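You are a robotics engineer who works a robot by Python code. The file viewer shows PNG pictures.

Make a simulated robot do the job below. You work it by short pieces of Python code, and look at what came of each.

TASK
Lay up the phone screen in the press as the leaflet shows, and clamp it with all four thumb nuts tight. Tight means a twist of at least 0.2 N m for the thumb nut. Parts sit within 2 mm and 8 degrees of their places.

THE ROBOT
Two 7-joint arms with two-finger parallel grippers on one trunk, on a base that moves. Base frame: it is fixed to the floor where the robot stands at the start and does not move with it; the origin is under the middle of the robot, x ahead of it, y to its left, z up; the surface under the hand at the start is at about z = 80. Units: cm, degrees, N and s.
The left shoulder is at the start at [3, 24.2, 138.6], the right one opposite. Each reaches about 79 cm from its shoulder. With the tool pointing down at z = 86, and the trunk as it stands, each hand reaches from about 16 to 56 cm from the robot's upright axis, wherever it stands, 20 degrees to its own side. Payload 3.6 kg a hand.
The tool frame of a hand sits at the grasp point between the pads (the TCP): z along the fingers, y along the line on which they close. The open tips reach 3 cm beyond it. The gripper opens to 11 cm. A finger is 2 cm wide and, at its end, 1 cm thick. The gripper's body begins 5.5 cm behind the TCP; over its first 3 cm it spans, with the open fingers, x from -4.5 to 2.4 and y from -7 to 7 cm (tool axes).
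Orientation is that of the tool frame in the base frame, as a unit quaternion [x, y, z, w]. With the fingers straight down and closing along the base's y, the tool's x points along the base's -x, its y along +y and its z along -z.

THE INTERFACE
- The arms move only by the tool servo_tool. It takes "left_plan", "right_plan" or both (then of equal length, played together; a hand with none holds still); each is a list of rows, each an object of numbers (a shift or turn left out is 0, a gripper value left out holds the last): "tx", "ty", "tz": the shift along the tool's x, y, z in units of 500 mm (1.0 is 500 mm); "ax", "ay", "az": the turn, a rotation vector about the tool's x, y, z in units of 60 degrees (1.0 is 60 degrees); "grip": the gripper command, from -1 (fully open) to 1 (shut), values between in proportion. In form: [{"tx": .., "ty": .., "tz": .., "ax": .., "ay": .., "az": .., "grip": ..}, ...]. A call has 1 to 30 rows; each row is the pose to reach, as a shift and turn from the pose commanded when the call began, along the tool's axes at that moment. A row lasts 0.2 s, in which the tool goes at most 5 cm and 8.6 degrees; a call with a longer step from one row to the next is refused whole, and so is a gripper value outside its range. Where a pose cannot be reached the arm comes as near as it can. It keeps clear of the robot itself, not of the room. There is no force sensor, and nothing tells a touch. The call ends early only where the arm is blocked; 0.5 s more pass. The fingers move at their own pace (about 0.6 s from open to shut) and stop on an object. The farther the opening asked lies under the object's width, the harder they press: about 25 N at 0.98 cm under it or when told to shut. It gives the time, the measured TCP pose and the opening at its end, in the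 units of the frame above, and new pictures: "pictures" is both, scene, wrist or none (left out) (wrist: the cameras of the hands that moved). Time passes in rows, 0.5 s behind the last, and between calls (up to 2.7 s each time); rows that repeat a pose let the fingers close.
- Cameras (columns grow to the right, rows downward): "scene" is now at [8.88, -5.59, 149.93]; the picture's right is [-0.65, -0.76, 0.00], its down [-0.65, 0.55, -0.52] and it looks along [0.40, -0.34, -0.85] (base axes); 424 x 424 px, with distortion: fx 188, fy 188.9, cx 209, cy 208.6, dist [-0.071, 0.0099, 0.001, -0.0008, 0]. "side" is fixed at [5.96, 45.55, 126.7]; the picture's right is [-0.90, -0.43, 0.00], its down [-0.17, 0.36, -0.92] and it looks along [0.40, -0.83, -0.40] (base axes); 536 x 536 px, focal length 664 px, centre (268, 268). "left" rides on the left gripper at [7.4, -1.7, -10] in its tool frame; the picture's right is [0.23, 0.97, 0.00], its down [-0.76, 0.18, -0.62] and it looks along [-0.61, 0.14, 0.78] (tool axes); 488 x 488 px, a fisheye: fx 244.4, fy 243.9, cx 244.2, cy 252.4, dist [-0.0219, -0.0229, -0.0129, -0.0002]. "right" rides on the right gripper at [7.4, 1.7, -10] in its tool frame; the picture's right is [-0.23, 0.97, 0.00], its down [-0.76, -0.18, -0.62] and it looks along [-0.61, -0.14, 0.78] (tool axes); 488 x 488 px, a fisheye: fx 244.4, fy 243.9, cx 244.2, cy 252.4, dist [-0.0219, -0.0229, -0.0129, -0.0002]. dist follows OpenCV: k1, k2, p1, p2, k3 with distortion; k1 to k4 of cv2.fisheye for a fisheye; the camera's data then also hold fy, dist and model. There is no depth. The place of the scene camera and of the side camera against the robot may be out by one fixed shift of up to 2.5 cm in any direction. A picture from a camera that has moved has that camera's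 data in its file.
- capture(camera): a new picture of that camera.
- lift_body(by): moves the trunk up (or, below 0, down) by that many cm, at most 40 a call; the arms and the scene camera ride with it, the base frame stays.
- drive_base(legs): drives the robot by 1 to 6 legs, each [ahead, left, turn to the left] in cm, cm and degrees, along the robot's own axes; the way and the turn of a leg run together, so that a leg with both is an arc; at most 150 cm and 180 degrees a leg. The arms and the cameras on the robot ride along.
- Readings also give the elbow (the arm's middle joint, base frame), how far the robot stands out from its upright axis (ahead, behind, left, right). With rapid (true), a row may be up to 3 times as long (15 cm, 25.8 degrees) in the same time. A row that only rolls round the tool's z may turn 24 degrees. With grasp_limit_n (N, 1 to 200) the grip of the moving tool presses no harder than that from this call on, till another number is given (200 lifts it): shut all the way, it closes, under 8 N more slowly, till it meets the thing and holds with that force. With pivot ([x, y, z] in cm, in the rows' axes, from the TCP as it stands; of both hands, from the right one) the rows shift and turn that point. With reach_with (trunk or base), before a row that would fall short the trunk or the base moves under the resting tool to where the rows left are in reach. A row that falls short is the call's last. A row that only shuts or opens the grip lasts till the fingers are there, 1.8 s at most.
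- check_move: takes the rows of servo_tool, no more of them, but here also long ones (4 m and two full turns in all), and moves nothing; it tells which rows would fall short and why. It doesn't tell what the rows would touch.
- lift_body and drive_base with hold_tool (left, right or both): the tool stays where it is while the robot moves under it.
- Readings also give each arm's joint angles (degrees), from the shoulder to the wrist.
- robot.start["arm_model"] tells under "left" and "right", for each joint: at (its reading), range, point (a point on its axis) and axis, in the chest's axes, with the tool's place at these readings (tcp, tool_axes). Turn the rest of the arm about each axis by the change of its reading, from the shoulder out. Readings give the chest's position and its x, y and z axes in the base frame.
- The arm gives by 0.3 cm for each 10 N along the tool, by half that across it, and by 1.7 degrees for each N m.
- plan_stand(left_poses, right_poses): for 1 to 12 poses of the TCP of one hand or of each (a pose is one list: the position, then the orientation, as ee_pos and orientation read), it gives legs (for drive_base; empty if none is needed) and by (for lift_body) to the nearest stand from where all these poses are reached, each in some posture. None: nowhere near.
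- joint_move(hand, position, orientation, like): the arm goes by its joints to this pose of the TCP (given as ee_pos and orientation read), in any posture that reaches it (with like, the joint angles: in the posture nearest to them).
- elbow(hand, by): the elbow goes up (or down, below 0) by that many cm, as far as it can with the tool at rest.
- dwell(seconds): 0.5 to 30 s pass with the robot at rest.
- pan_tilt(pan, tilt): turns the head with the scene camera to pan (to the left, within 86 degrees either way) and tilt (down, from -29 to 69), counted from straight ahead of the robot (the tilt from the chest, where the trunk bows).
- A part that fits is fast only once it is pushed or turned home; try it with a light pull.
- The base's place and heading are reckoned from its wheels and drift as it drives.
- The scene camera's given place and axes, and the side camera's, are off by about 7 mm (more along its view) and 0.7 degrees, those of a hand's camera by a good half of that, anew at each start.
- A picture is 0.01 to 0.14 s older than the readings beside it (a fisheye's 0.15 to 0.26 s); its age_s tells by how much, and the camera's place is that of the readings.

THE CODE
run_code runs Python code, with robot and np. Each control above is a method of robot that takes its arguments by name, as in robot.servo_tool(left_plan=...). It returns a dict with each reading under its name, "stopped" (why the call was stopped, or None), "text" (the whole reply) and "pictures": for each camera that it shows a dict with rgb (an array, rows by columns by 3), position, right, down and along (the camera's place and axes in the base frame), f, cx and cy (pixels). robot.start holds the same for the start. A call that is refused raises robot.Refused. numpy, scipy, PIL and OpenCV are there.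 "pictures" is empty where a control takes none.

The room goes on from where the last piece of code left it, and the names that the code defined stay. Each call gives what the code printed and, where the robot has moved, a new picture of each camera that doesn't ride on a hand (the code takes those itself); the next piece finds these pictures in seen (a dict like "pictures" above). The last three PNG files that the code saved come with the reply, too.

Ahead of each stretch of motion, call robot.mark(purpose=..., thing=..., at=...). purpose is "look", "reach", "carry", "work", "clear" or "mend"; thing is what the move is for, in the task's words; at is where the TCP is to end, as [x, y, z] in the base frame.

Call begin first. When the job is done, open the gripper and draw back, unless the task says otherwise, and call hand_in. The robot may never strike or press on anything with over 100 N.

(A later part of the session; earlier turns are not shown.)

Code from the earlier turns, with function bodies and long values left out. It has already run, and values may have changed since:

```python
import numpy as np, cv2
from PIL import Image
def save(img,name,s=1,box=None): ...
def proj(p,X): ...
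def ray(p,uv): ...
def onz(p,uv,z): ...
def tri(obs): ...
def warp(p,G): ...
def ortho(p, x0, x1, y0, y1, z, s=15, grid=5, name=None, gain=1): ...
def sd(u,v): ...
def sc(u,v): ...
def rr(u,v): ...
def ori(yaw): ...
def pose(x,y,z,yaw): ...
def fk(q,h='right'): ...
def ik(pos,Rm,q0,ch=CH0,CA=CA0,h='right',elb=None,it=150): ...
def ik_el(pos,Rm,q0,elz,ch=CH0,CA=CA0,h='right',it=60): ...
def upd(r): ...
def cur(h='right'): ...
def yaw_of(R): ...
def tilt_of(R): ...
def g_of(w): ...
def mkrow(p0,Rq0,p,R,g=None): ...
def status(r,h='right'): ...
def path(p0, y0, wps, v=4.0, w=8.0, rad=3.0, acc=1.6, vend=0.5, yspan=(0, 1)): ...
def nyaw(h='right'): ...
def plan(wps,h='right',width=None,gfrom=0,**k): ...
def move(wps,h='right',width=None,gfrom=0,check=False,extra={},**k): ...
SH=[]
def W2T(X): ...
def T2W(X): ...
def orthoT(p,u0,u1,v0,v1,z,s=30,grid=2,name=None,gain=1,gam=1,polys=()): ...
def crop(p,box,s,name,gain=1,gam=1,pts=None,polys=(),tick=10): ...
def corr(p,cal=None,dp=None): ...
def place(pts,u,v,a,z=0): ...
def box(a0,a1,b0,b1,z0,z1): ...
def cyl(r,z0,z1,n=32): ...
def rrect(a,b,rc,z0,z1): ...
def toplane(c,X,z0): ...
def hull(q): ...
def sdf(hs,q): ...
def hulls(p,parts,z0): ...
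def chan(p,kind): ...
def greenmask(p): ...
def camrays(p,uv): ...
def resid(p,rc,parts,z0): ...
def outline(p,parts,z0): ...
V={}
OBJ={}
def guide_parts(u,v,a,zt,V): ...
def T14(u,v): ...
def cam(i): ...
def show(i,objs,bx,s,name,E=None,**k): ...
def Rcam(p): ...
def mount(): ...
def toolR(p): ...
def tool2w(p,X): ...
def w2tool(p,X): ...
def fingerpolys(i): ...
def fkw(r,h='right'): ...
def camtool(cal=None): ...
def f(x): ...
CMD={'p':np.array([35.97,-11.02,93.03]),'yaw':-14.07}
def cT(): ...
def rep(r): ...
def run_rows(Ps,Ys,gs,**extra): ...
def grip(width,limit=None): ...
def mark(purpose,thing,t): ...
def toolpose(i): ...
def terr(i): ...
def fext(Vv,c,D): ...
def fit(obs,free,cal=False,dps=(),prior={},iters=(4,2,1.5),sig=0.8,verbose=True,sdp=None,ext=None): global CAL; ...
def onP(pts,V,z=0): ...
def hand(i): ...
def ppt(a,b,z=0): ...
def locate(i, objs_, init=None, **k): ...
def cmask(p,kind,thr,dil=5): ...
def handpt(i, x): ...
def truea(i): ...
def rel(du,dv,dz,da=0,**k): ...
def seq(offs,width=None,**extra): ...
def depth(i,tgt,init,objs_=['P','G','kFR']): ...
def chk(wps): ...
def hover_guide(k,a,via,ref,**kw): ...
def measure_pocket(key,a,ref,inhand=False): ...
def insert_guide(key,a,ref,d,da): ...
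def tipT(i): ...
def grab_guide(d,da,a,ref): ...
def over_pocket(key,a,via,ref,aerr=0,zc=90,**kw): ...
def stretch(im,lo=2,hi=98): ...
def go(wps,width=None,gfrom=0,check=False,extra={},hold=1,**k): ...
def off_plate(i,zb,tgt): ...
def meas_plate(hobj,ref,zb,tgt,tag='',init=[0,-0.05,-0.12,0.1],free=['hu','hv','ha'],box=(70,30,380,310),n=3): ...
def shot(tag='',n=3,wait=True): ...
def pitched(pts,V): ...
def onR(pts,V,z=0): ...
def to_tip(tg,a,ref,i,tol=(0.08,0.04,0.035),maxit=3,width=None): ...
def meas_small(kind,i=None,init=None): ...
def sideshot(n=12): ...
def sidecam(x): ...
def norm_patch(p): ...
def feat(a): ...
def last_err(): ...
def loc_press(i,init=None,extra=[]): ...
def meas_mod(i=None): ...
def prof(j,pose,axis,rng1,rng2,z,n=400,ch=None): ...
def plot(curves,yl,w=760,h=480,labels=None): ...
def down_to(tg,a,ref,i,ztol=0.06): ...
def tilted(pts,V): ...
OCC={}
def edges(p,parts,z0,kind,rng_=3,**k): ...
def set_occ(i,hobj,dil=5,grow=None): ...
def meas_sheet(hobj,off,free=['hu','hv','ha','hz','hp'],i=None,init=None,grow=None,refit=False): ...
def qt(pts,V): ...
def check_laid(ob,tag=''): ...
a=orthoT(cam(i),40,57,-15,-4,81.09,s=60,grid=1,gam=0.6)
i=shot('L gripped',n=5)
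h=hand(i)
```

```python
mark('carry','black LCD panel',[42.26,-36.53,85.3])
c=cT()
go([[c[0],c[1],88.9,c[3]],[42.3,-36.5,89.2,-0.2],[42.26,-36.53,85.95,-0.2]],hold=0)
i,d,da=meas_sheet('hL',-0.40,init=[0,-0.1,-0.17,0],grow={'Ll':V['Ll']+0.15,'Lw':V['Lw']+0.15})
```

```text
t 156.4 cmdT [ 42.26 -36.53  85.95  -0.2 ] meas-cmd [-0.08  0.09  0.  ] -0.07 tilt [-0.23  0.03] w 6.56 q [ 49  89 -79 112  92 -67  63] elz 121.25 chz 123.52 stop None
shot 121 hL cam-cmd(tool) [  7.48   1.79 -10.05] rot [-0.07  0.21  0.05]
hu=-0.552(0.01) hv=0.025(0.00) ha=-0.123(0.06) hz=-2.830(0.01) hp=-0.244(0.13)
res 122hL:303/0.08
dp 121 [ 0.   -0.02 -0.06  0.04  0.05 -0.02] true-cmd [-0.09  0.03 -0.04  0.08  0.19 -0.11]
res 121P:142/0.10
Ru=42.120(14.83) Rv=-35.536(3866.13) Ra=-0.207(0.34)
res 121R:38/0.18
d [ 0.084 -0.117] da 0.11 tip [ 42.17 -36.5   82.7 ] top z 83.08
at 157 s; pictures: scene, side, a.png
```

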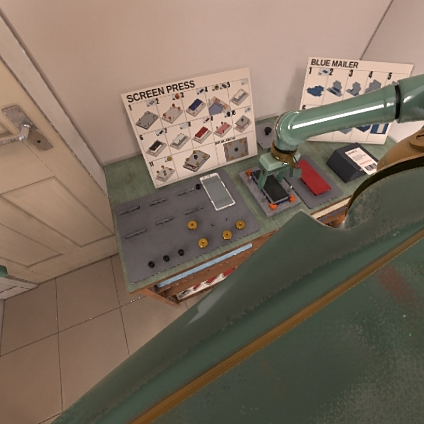

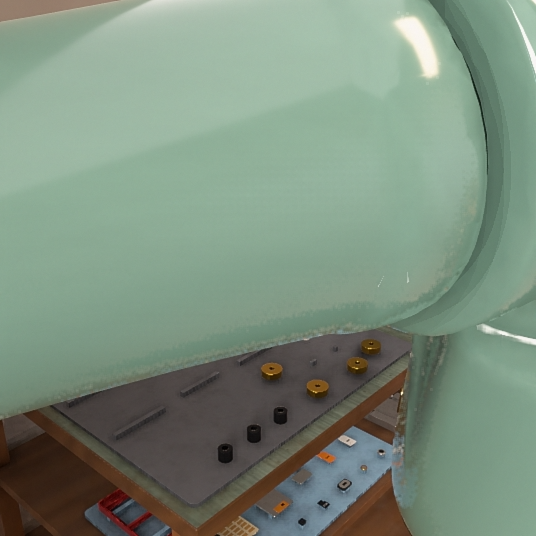

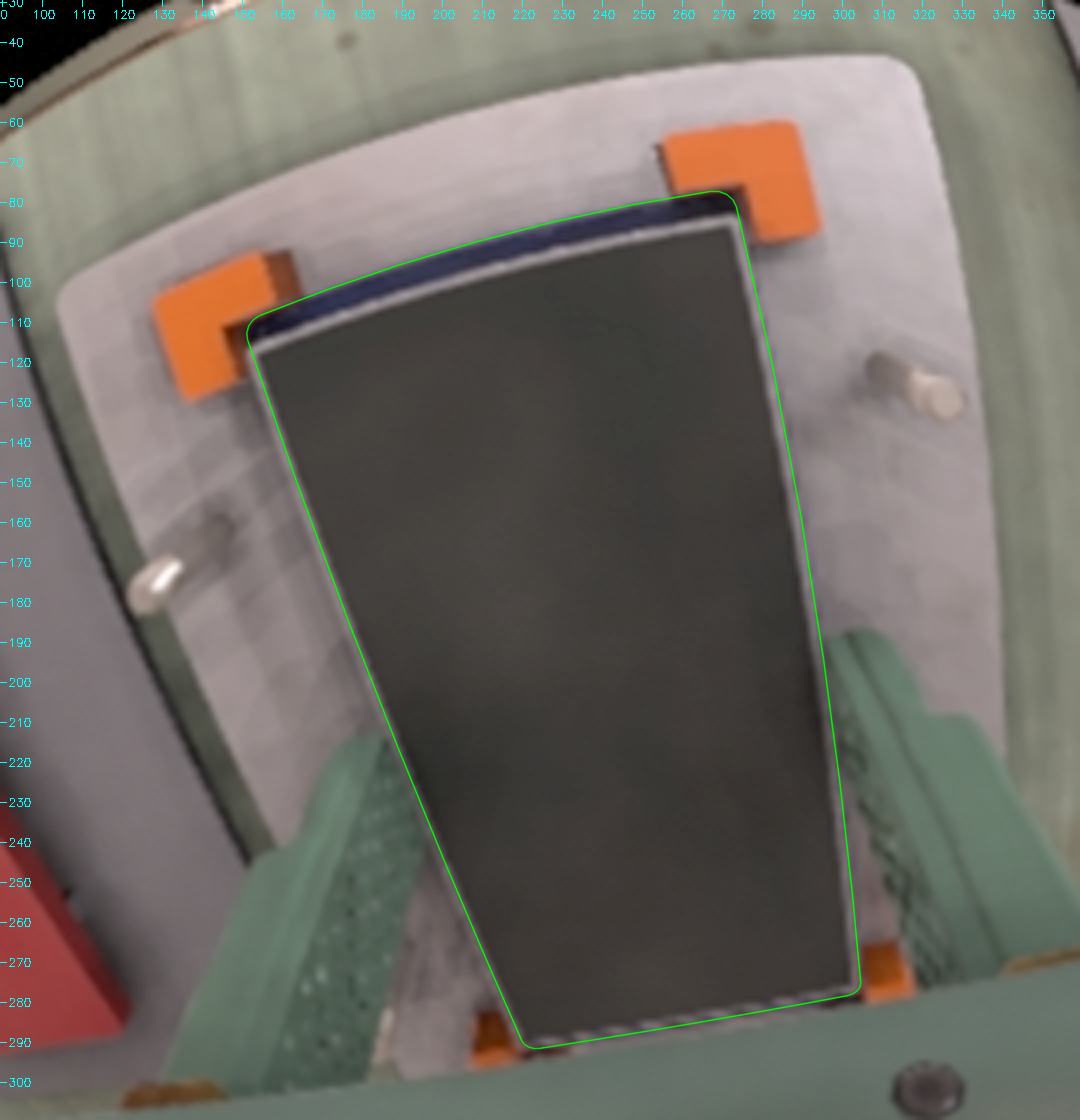

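```python
go([[42.285,-36.555,85.29,-0.15]],v=1.0,hold=0)
i,d,da=meas_sheet('hL',-0.40,grow={'Ll':V['Ll']+0.15,'Lw':V['Lw']+0.15})
```

```text
t 157.5 cmdT [ 42.28 -36.56  85.29  -0.15] meas-cmd [-0.06  0.08  0.03] -0.23 tilt [-0.34  0.05] w 6.56 q [ 48  88 -79 112  91 -66  62] elz 121.0 chz 123.52 stop None
shot 123 hL cam-cmd(tool) [  7.47   1.85 -10.03] rot [-0.18  0.13  0.14]
hu=-0.550(0.01) hv=0.026(0.00) ha=-0.105(0.06) hz=-2.841(0.01) hp=-0.132(0.13)
res 124hL:302/0.08
dp 123 [-0.04  0.04 -0.   -0.02 -0.1  -0.01] true-cmd [-0.09 -0.06 -0.05  0.12  0.16 -0.14]
res 123P:143/0.09
Ru=42.103(0.01) Rv=-36.556(0.01) Ra=-0.212(0.10)
res 123R:105/0.11
d [ 0.06  -0.004] da 0.07 tip [ 42.2  -36.61  82.03] top z 82.4
at 158 s; pictures: scene, side, a.png
```

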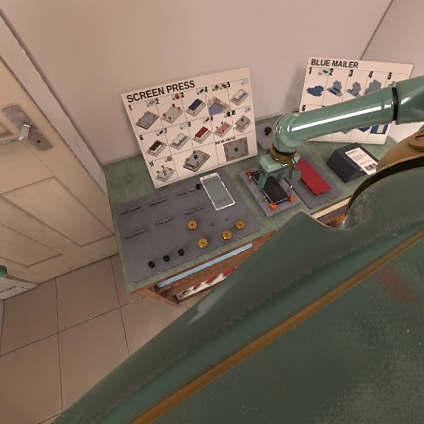

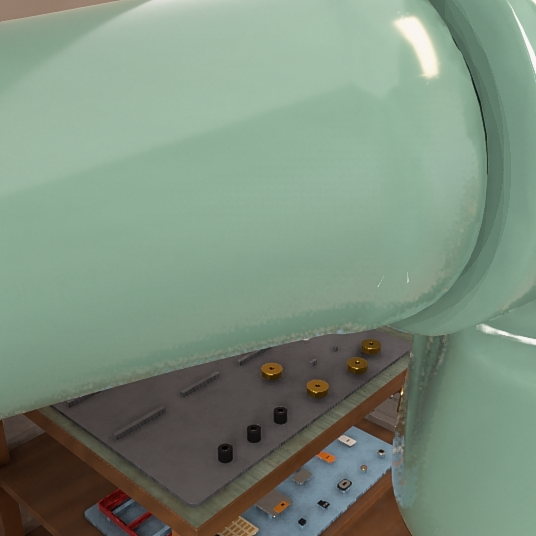

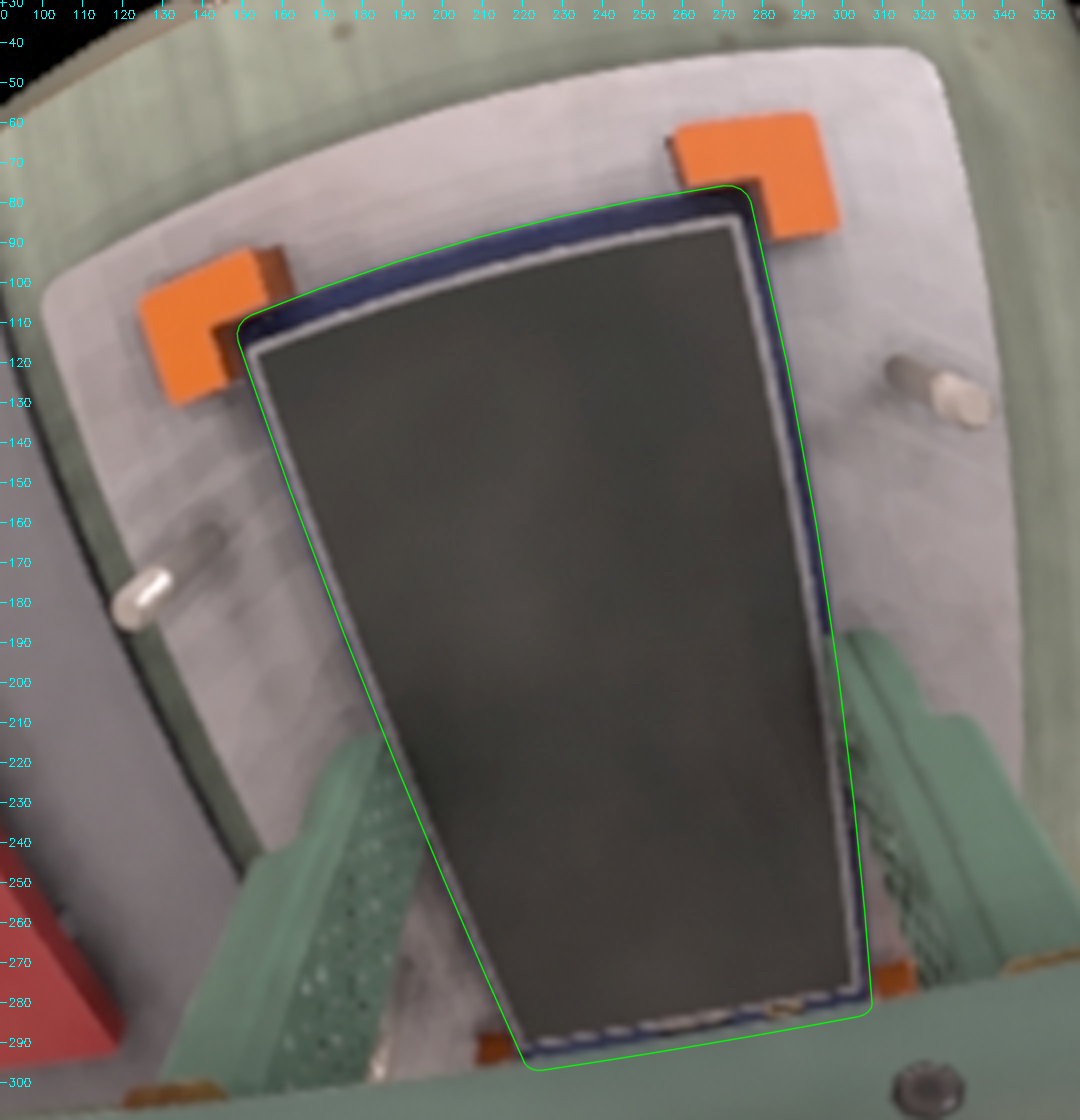

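```python
rel(0.065,0.01,-0.05,0,hold=0)
GL={'Ll':V['Ll']+0.15,'Lw':V['Lw']+0.15}
i,d,da=meas_sheet('hL',-0.40,grow=GL)
```

```text
t 158.5 cmdT [ 42.35 -36.55  85.24  -0.15] meas-cmd [-0.12  0.01 -0.04] -0.12 tilt [-0.23  0.03] w 6.56 q [ 48  88 -79 111  91 -66  62] elz 120.88 chz 123.52 stop None
shot 125 hL cam-cmd(tool) [  7.48   1.72 -10.09] rot [-0.11  0.13  0.16]
hu=-0.549(0.01) hv=0.026(0.00) ha=-0.107(0.06) hz=-2.840(0.01) hp=-0.120(0.13)
res 126hL:305/0.08
dp 125 [-0.    0.04  0.04  0.04  0.04 -0.12] true-cmd [-0.08 -0.05 -0.1   0.1   0.16 -0.12]
res 125P:146/0.08
Ru=42.103(0.01) Rv=-36.546(0.01) Ra=-0.158(0.10)
res 125R:109/0.11
d [-0.018 -0.023] da 0.05 tip [ 42.27 -36.6   81.93] top z 82.3
at 159 s; pictures: scene, side, a.png
```

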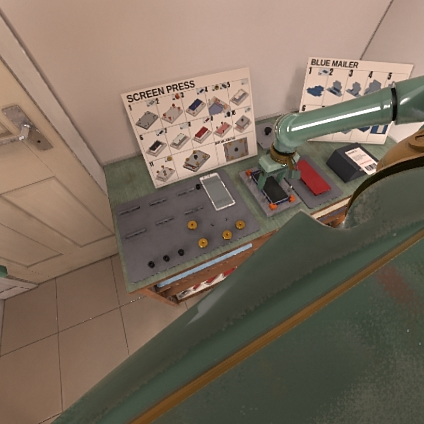

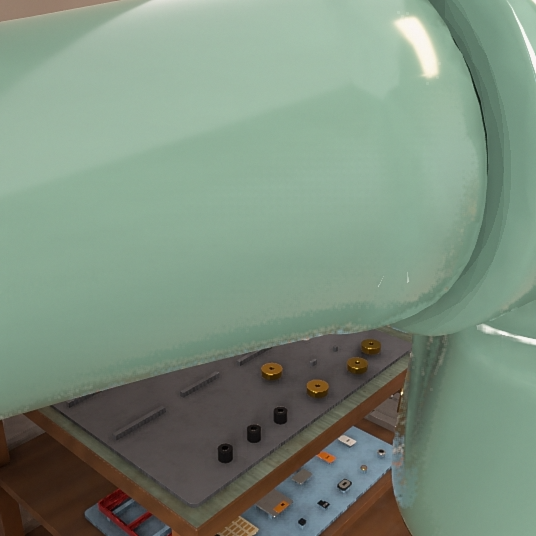

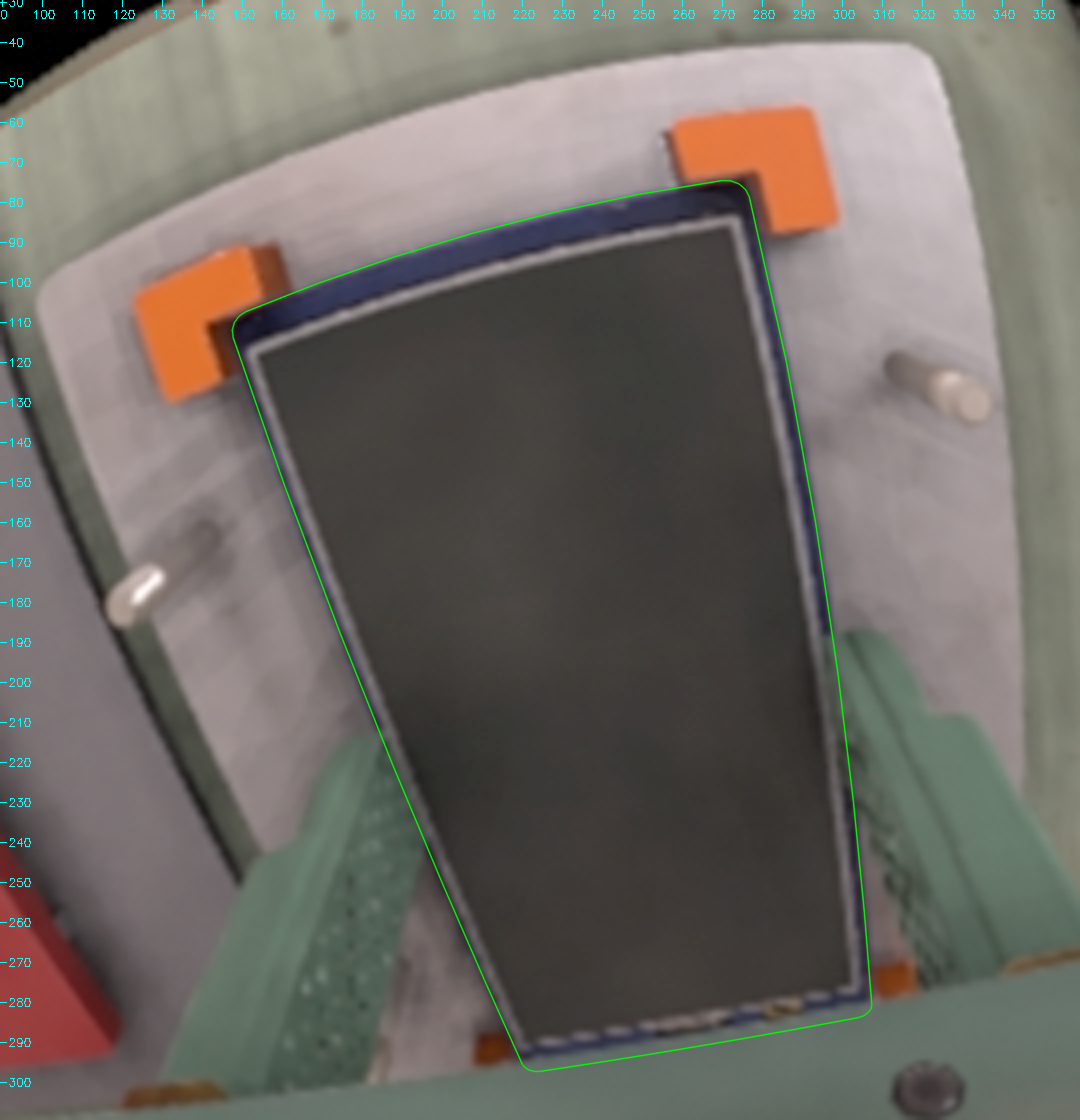

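```python
mark('clear','black LCD panel',cT())
grip(7.6)
V.update(qu=-0.4,qv=0,qa=0,qz=-0.05,qp=0,qr=0)
i=check_laid('qL')
a=orthoT(cam(i),33,51,-41.5,-31.5,81.7,s=55,grid=0,gam=0.6);Image.fromarray(a).save('b.png')
```

```text
t 159.6 cmdT [ 42.35 -36.55  85.24  -0.15] meas-cmd [-0.09  0.   -0.09] -0.12 tilt [-0.23  0.03] w 7.59 q [ 48  88 -79 111  91 -66  62] elz 120.78 chz 123.52 stop None
shot 127  cam-cmd(tool) [  7.44   1.73 -10.05] rot [-0.12  0.15  0.16]
dp 127 [-0.01  0.04  0.04  0.04  0.04 -0.12] true-cmd [-0.04 -0.04 -0.14  0.09  0.18 -0.12]
res 127P:143/0.10
Ru=42.108(0.01) Rv=-36.595(0.01) Ra=-0.311(0.09)
res 127R:244/0.47
qu=-0.373(0.01) qv=0.011(0.01) qa=-0.083(0.06) qz=0.048(0.02) qp=0.324(0.15) qr=0.173(0.37)
res 127qL:312/0.07
at 160 s; pictures: scene, side, a.png, b.png
```

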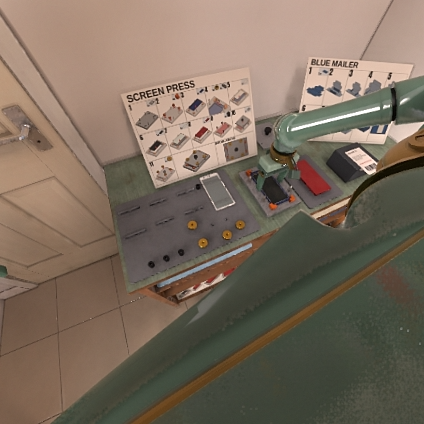

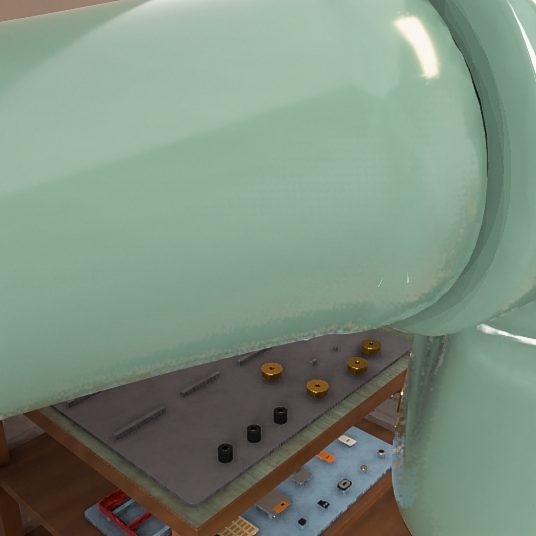

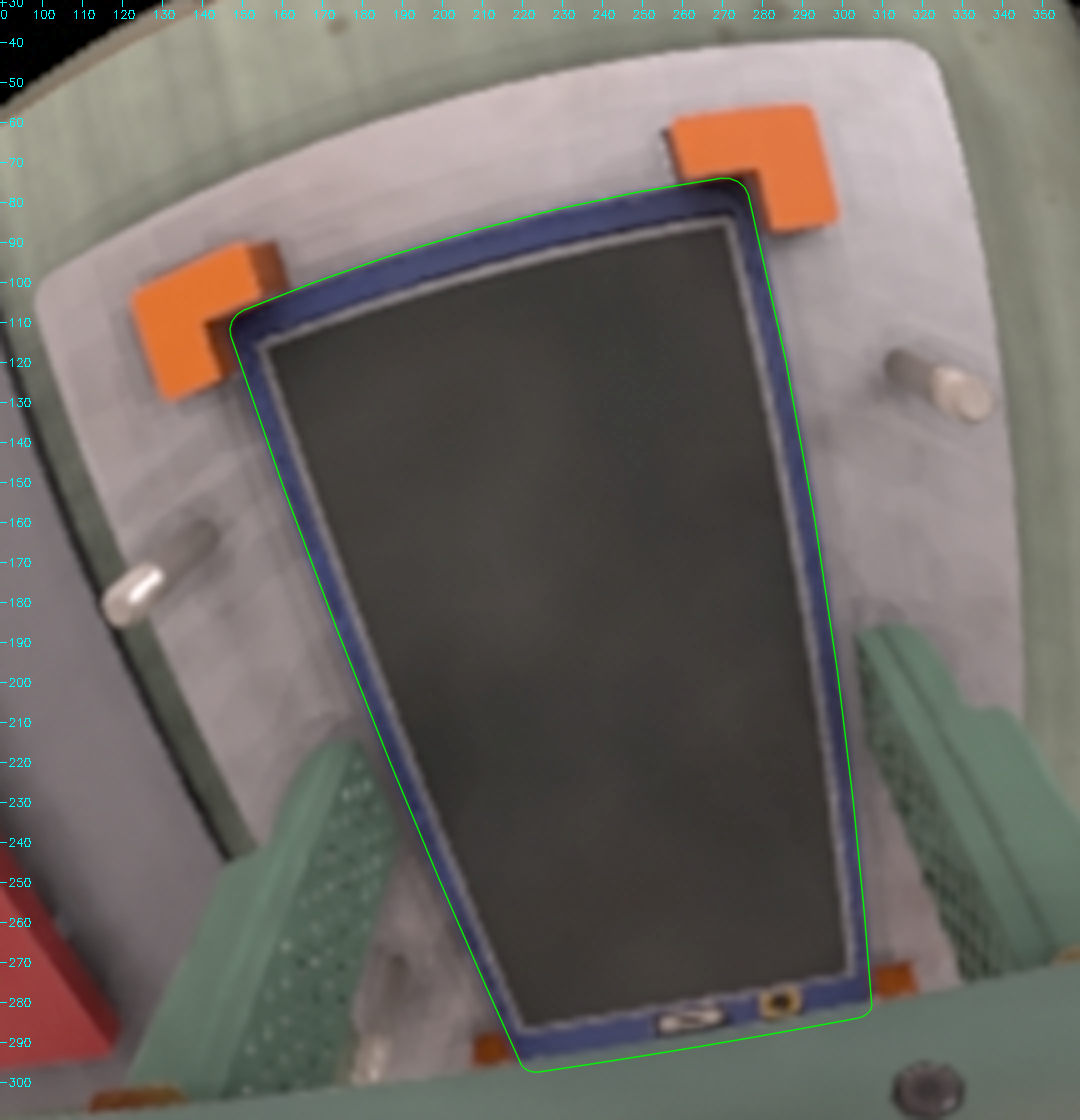

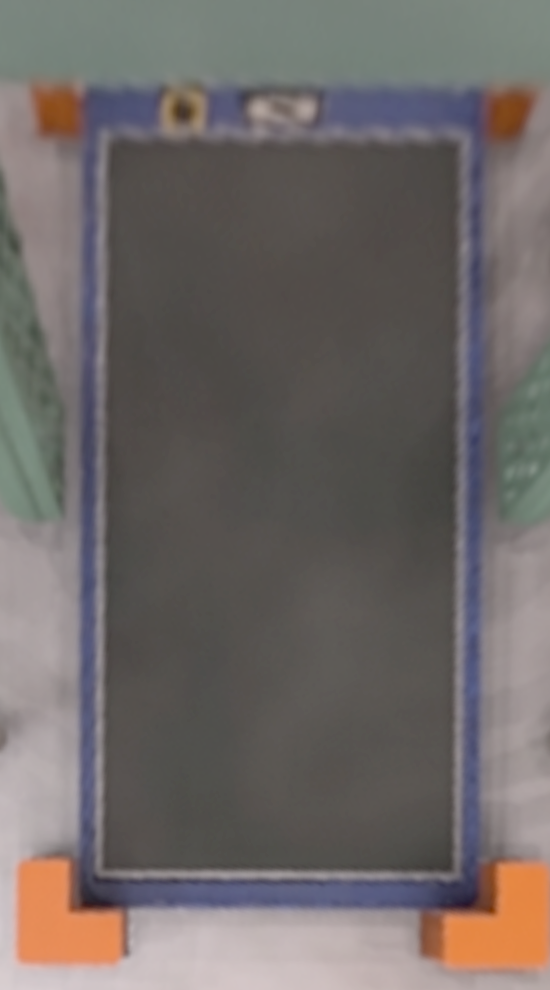

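```python
OBJ['tL']=(lambda V:[place(tilted(box(-V['Ll']+0.1,V['Ll']-0.1,-V['Lw']+0.1,V['Lw']-0.1,0,0),V),V['tu'],V['tv'],V['ta'],V['tz'])],81.1,'dark',{'step':2,'thr':0.015})
keep=dict(V)
locate(119,['G','n0'],init=[0,0,-0.17,0])
for j in (117,118,119):
    V.update(tu=48.3,tv=-9.2,ta=-0.3,tz=81.1,hp=0,hr=0);print(j,np.round(terr(j),2))
    fit([(j,'tL')],['tu','tv','ta','tz','hp','hr'],iters=(3,2,1.5))
OBJ['tL']=(OBJ['tL'][0],81.8)+OBJ['tL'][2:]
for j in (123,125,127):
    V.update(tu=41.72,tv=-36.6,ta=-0.3,tz=81.8 if j==127 else 82.35,hp=0,hr=0);print(j,np.round(terr(j),2))
    o=OCC.pop(id(SH[j]['rgb']),None)
    fit([(j,'tL')],['tu','tv','ta','tz','hp','hr'],iters=(3,2,1.5))
    if o is not None:OCC[id(SH[j]['rgb'])]=o
V.update(keep)
p=SH[127]
a=crop(p,(205,255,325,305),11,None,gam=0.6);b=crop(SH[116],(205,255,325,305),11,None,gam=0.6)
Image.fromarray(np.vstack([a,b])).save('a.png')
a=crop(p,(140,65,290,125),9,None,gam=0.5);b=crop(SH[116],(140,65,290,125),9,None,gam=0.5)
Image.fromarray(np.vstack([a,b])).save('b.png')
```

```text
dp 119 [-0.15  0.02  0.03 -0.06 -0.04 -0.06] true-cmd [-0.09  0.   -0.22  0.11  0.24 -0.06]
res 119G:94/0.17 119n0:48/0.27
117 [-0.08  0.18 -0.13  0.13  0.01 -0.14]
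tu=48.309(0.01) tv=-9.191(0.01) ta=-0.284(0.06) tz=81.106(0.02) hp=-0.148(0.17) hr=0.226(0.40)
res 117tL:296/0.09
118 [-0.05  0.06 -0.17  0.13  0.07  0.04]
tu=48.308(0.01) tv=-9.191(0.01) ta=-0.313(0.06) tz=81.114(0.01) hp=-0.219(0.13) hr=0.118(0.36)
res 118tL:320/0.08
119 [-0.09  0.   -0.22  0.11  0.24 -0.06]
tu=48.246(0.01) tv=-9.332(0.01) ta=-0.293(0.06) tz=81.111(0.01) hp=-0.343(0.14) hr=0.052(0.36)
res 119tL:301/0.09
123 [-0.09 -0.06 -0.05  0.12  0.16 -0.14]
tu=41.647(0.01) tv=-36.586(0.01) ta=-0.391(0.06) tz=82.394(0.01) hp=-0.276(0.14) hr=0.017(0.36)
res 123tL:303/0.08
125 [-0.08 -0.05 -0.1   0.1   0.16 -0.12]
tu=41.725(0.01) tv=-36.568(0.01) ta=-0.374(0.06) tz=82.301(0.01) hp=-0.282(0.14) hr=0.091(0.37)
res 125tL:304/0.08
127 [-0.04 -0.04 -0.14  0.09  0.18 -0.12]
tu=41.735(0.01) tv=-36.582(0.01) ta=-0.394(0.06) tz=81.824(0.02) hp=0.323(0.15) hr=0.172(0.38)
res 127tL:312/0.07
at 160 s; pictures: a.png, b.png
```

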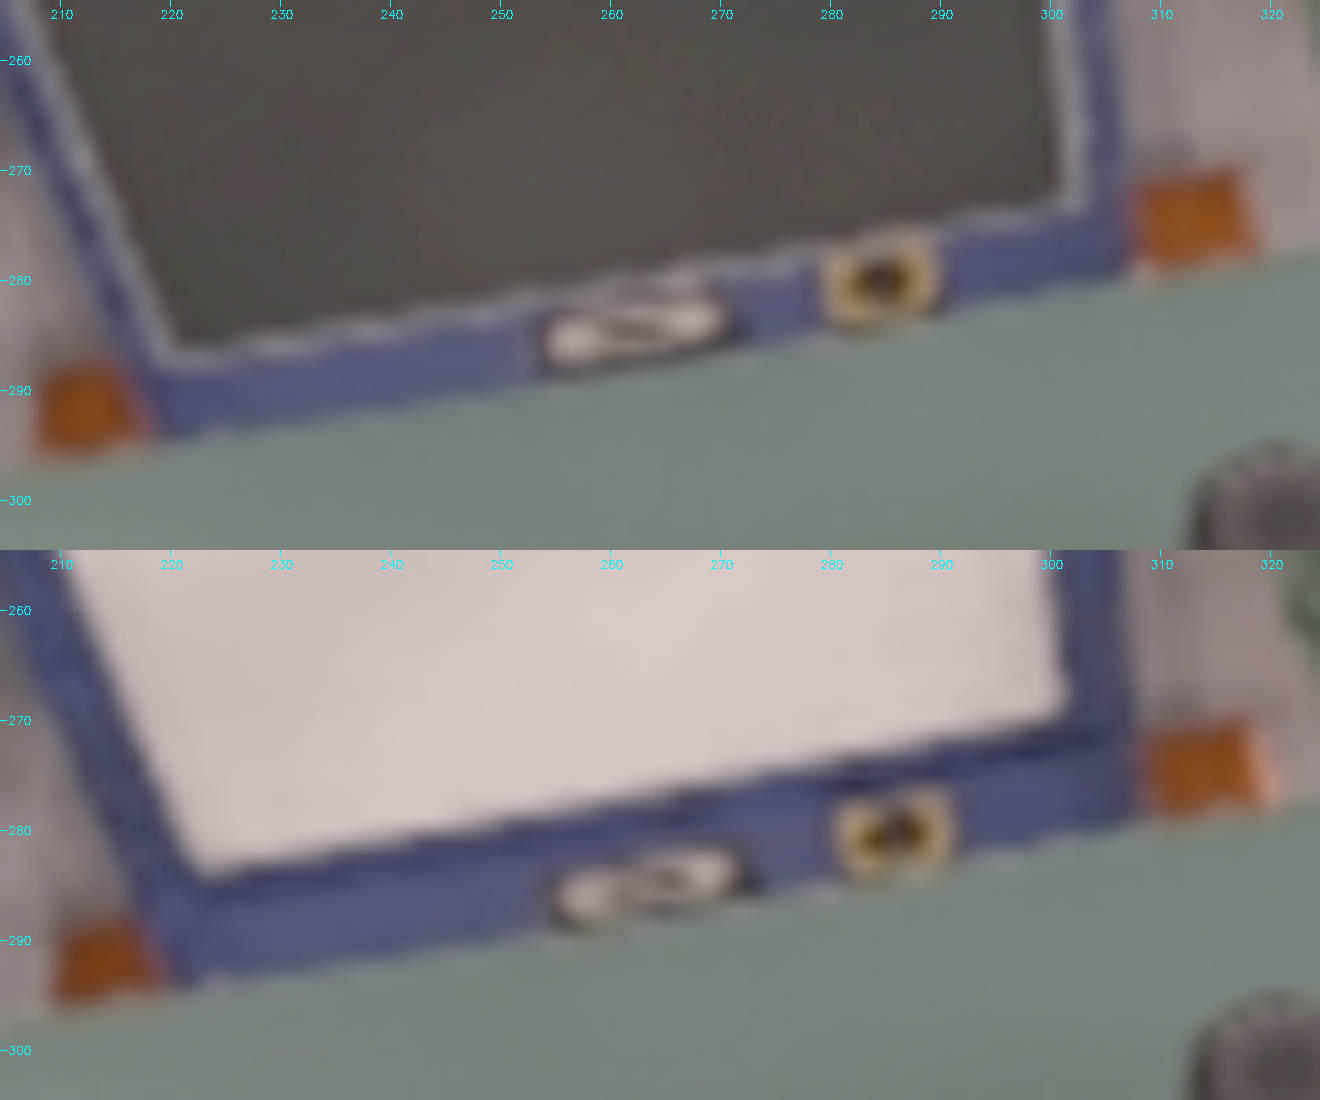

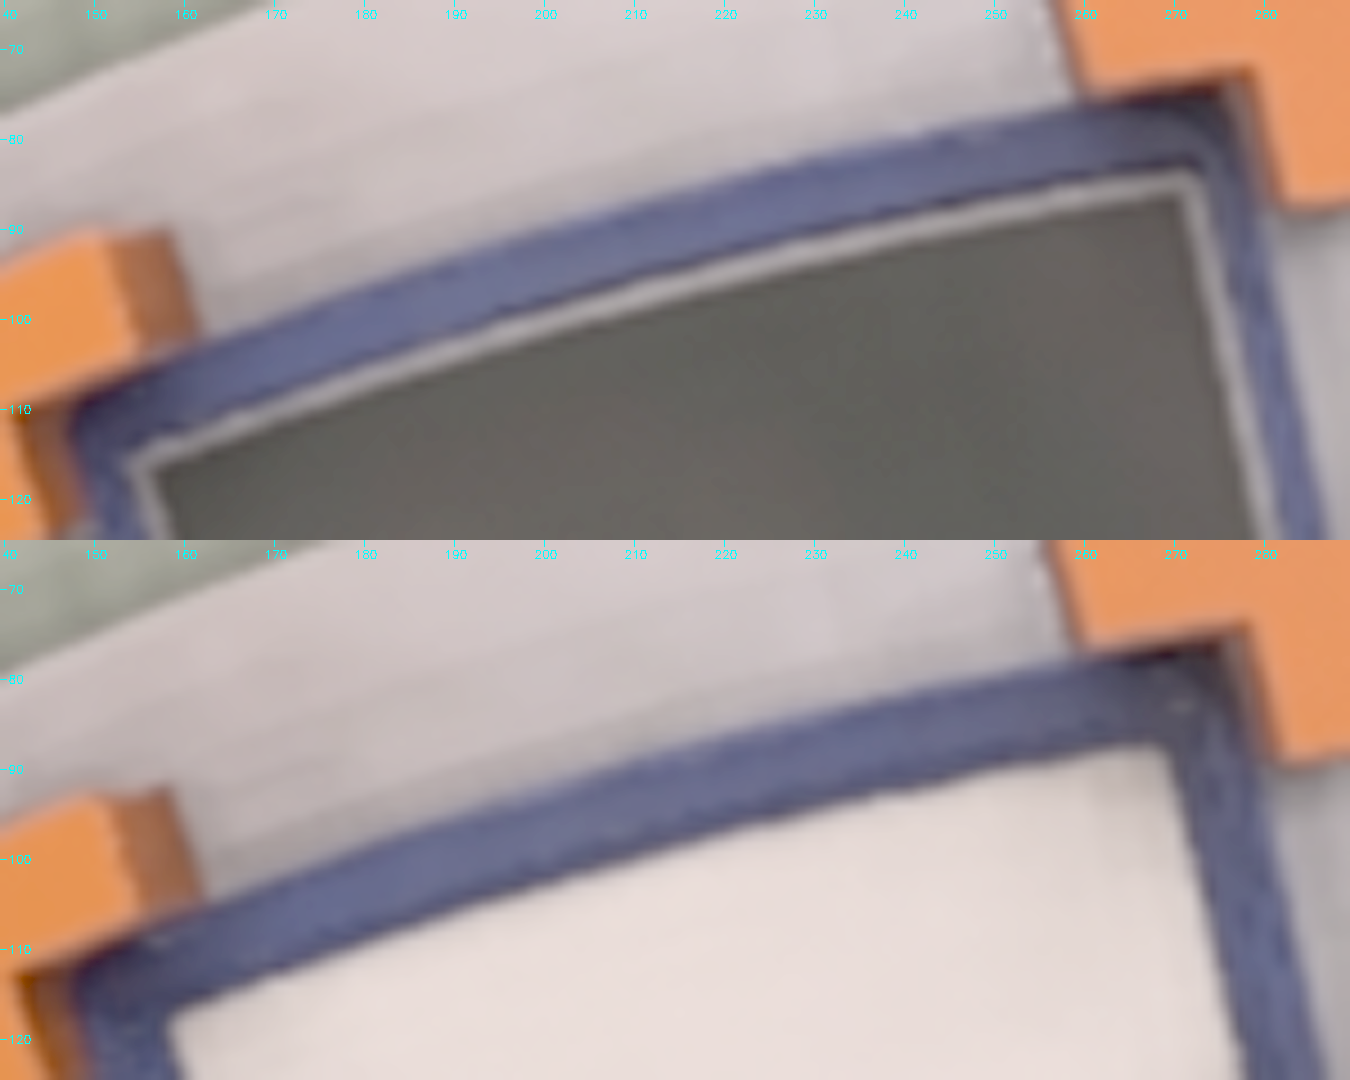

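```python
mark('work','black LCD panel',[42.0,-36.55,85.03])
c=cT()
offs=[[0,0,0.35],[0.1,0,0.5],[0.15,0,0.5],[0.15,0,0.5],[0.15,0,0.3],[0.15,0,0.05],[0.15,0,-0.13],[0.15,0,-0.2],[0.08,0,-0.21],[-0.05,0,-0.21],[-0.2,0,-0.21]]
Ps=[T2W(c[:3]+np.array(o)) for o in offs]
run_rows(Ps,[CMD['yaw']]*len(Ps),[None]+[g_of(3.5)]*(len(Ps)-1),grasp_limit_n=200)
e=[0,-0.05,0,0]
i=shot('L pushed',n=5);locate(i,['P'],init=e);fit([(i,'R')],['Ru','Rv','Ra'],iters=(2,1.5));print(tipT(i))
fit([(i,'qL')],['qu','qv','qa','qz','qp','qr'],iters=(3,2,1.5))
show(i,['R'],(90,30,360,310),4,'a.png',gam=0.75)
```

```text
t 162.7 cmdT [ 42.15 -36.55  85.03  -0.15] meas-cmd [ 0.05  0.12 -0.02] -0.12 tilt [-0.23  0.03] w 3.56 q [ 48  88 -79 111  91 -66  62] elz 120.78 chz 123.52 stop None
shot 128 L pushed cam-cmd(tool) [  7.38   1.86 -10.  ] rot [-0.06  0.14  0.17]
dp 128 [-0.02  0.06  0.06 -0.06 -0.07 -0.05] true-cmd [-0.06 -0.06 -0.12  0.02  0.2  -0.11]
res 128P:172/0.08
Ru=42.112(0.01) Rv=-36.592(0.01) Ra=-0.395(0.12)
res 128R:163/0.36
[ 42.09350138 -36.60667504  81.7019668 ]
qu=-0.474(0.01) qv=0.034(0.01) qa=0.092(0.09) qz=-0.024(0.02) qp=-0.273(0.15) qr=0.012(0.56)
res 128qL:203/0.06
at 163 s; pictures: scene, side, a.png
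```

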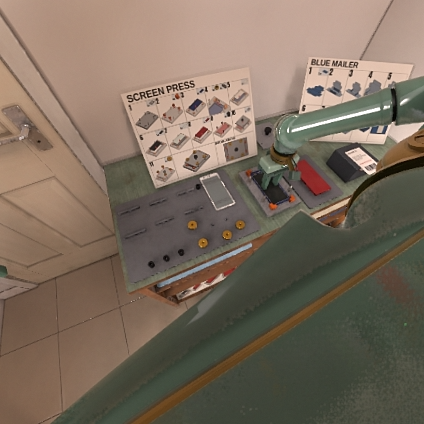

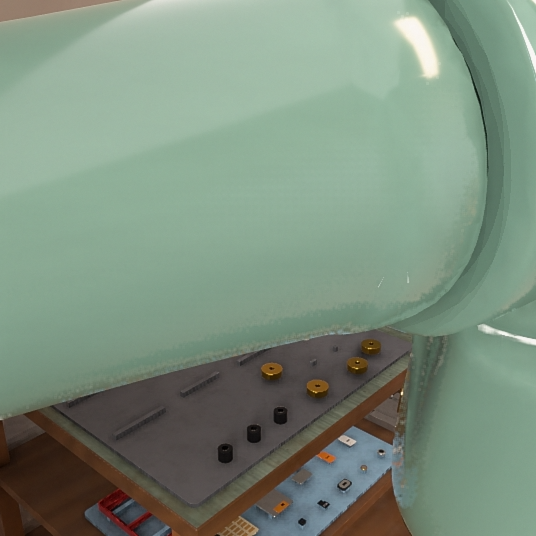

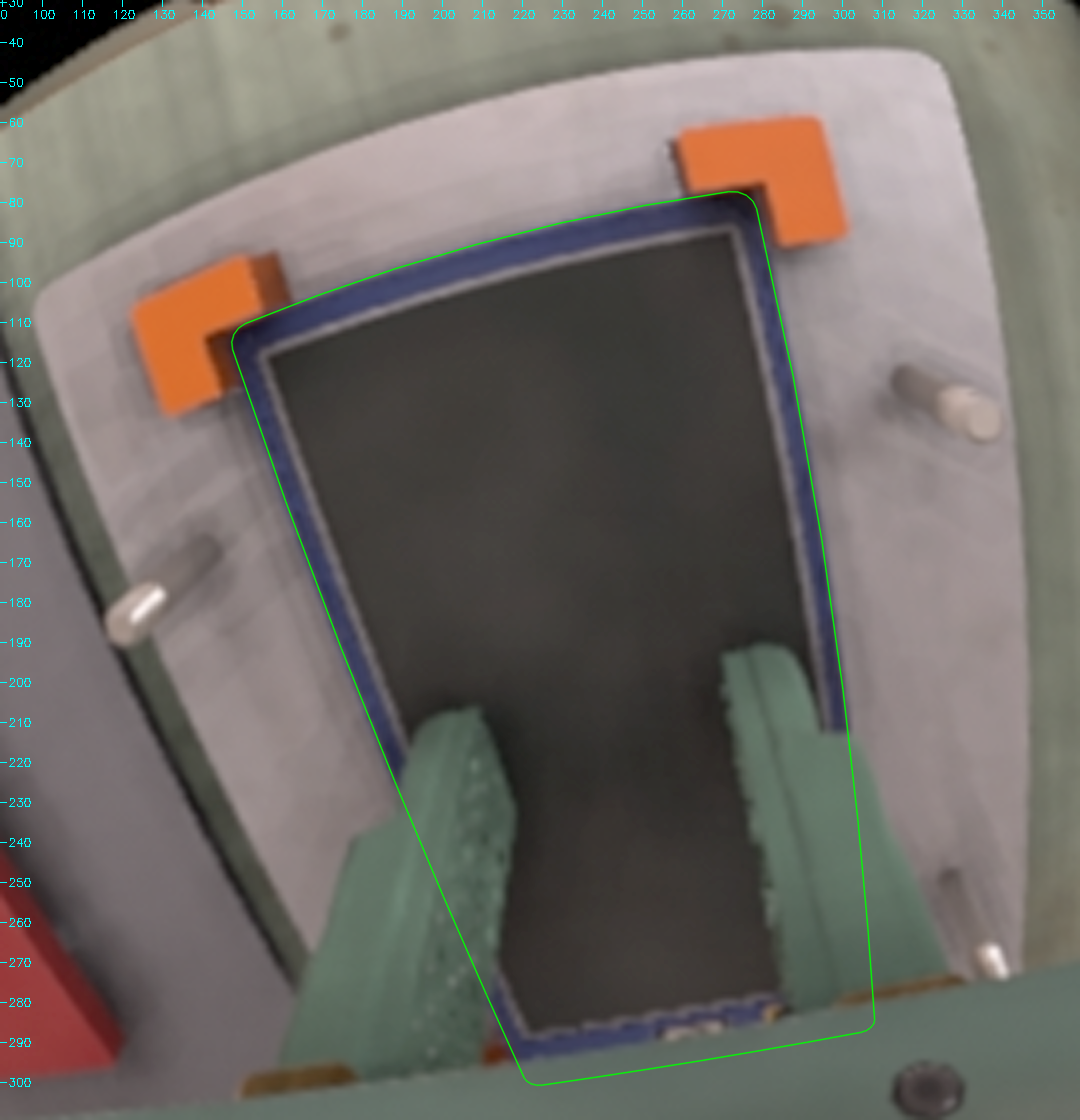

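```python
mark('reach','glass',[48.8,-19.24,84.15])
go([[42.15,-36.55,88.8,-0.15],[48.3,-21,88.6,-0.3],[48.82,-19.3,85.3,-0.3]],width=8.15,gfrom=0.3,hold=0)
i=shot('G hover',n=6)
locate(i,['G','P','n0','s3'],init=[-0.05,0.1,-0.15,0])
fit([(i,'G')],['Gu','Gv','Ga','Gl','Gw'],iters=(2,1.5))
print(tipT(i),truea(i))
show(i,['G','P','n0','s3'],(60,10,460,330),3,'a.png',gam=0.7)
```

```text
t 165.4 cmdT [ 48.82 -19.3   85.3   -0.3 ] meas-cmd [-0.12 -0.03 -0.18] -0.08 tilt [-0.34  0.05] w 8.12 q [ 60  60 -79 104  93 -89  88] elz 112.63 chz 123.52 stop None
shot 129 G hover cam-cmd(tool) [ 7.48  1.79 -9.85] rot [-0.13  0.3  -0.  ]
dp 129 [ 0.08 -0.05  0.05  0.03 -0.02 -0.05] true-cmd [-0.1  -0.02 -0.29  0.22  0.27  0.05]
res 129G:161/0.14 129P:76/0.16 129s3:19/0.28
Gu=48.274(0.01) Gv=-19.235(0.01) Ga=-0.380(0.08) Gl=7.467(0.01) Gw=3.460(0.01)
res 129G:161/0.08
[ 48.72375431 -19.32034318  81.80242548] -0.25045256328899157
at 166 s; pictures: scene, side, a.png
```

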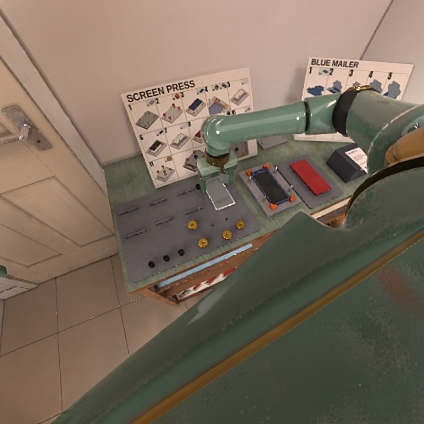

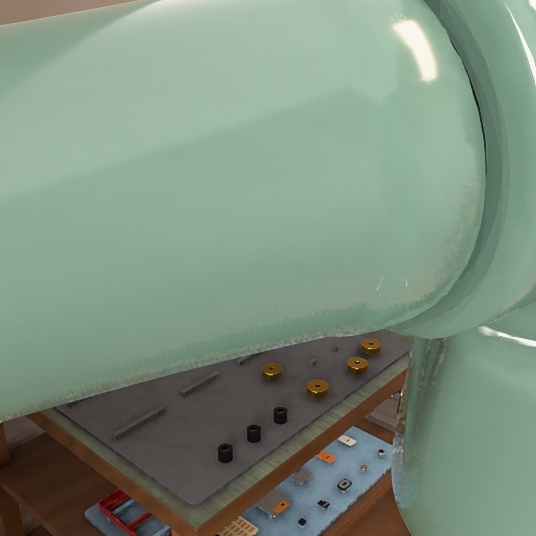

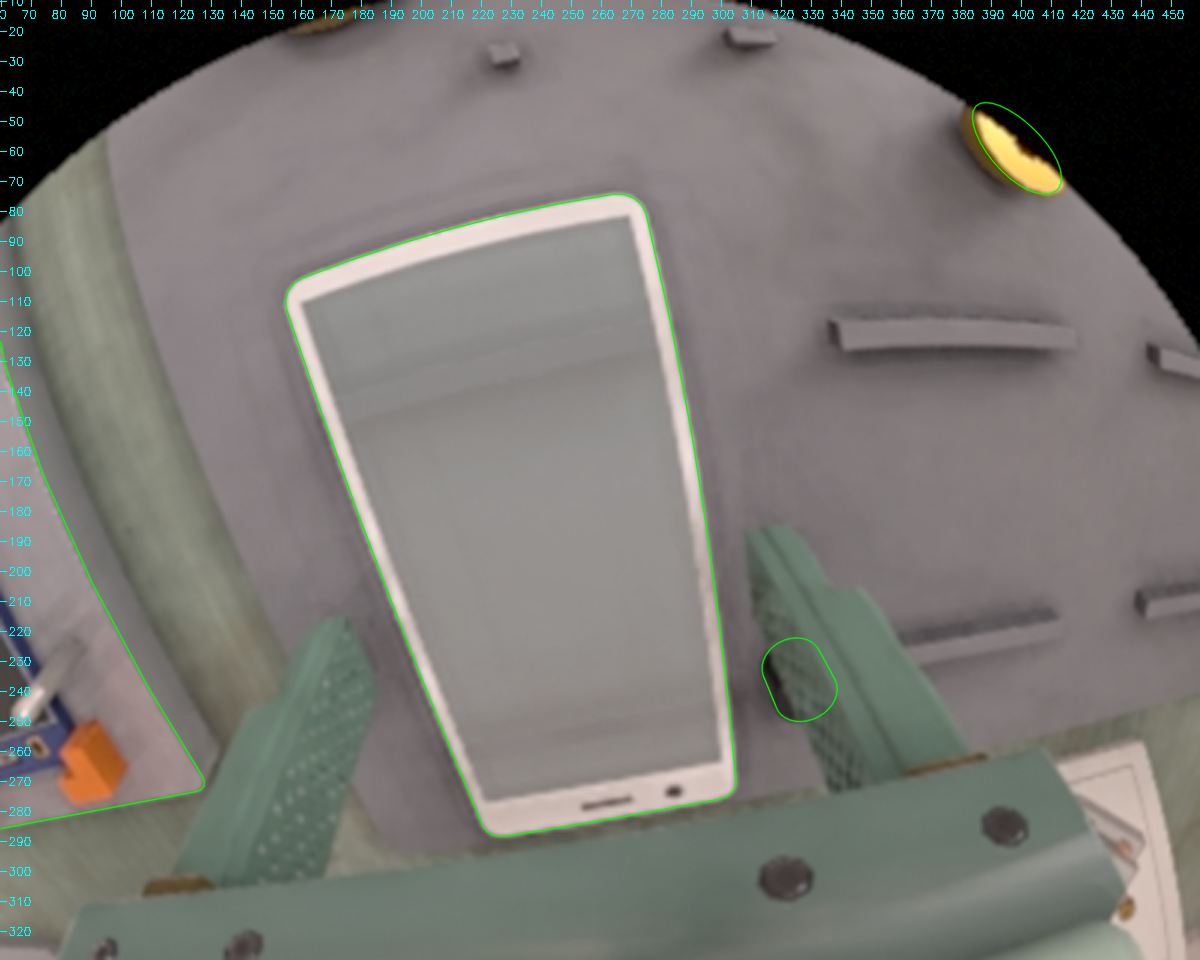

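```python
i=down_to([V['Gu']+0.7,V['Gv'],80.78],V['Ga'],['G','P'],i)
show(i,['G','P'],(60,10,460,330),3,'a.png',gam=0.7)
```

```text
t 166.7 cmdT [ 49.07 -19.22  84.31  -0.43] meas-cmd [ 0.    0.13 -0.09] 0.05 tilt [-0.23  0.03] w 8.12 q [ 59  58 -79 102  92 -88  87] elz 112.31 chz 123.52 stop None
shot 130 down cam-cmd(tool) [ 7.41  1.75 -9.84] rot [-0.18  0.21 -0.15]
dp 130 [0.04 0.03 0.04 0.01 0.07 0.03] true-cmd [-0.05  0.04 -0.21  0.21  0.24  0.18]
to go [-0.04 -0.07 -0.11] -0.13
t 167.6 cmdT [ 49.07 -19.22  84.17  -0.43] meas-cmd [ 0.04  0.   -0.16] 0.05 tilt [-0.23  0.03] w 8.12 q [ 59  58 -79 102  92 -87  87] elz 112.53 chz 123.52 stop None
shot 131 down cam-cmd(tool) [ 7.33  1.8  -9.88] rot [-0.08  0.15 -0.11]
dp 131 [ 0.12  0.03  0.06 -0.11 -0.02 -0.02] true-cmd [-0.05 -0.05 -0.21  0.18  0.21  0.17]
to go [-0.04  0.03  0.03] -0.12
at 168 s; pictures: scene, side, a.png
```

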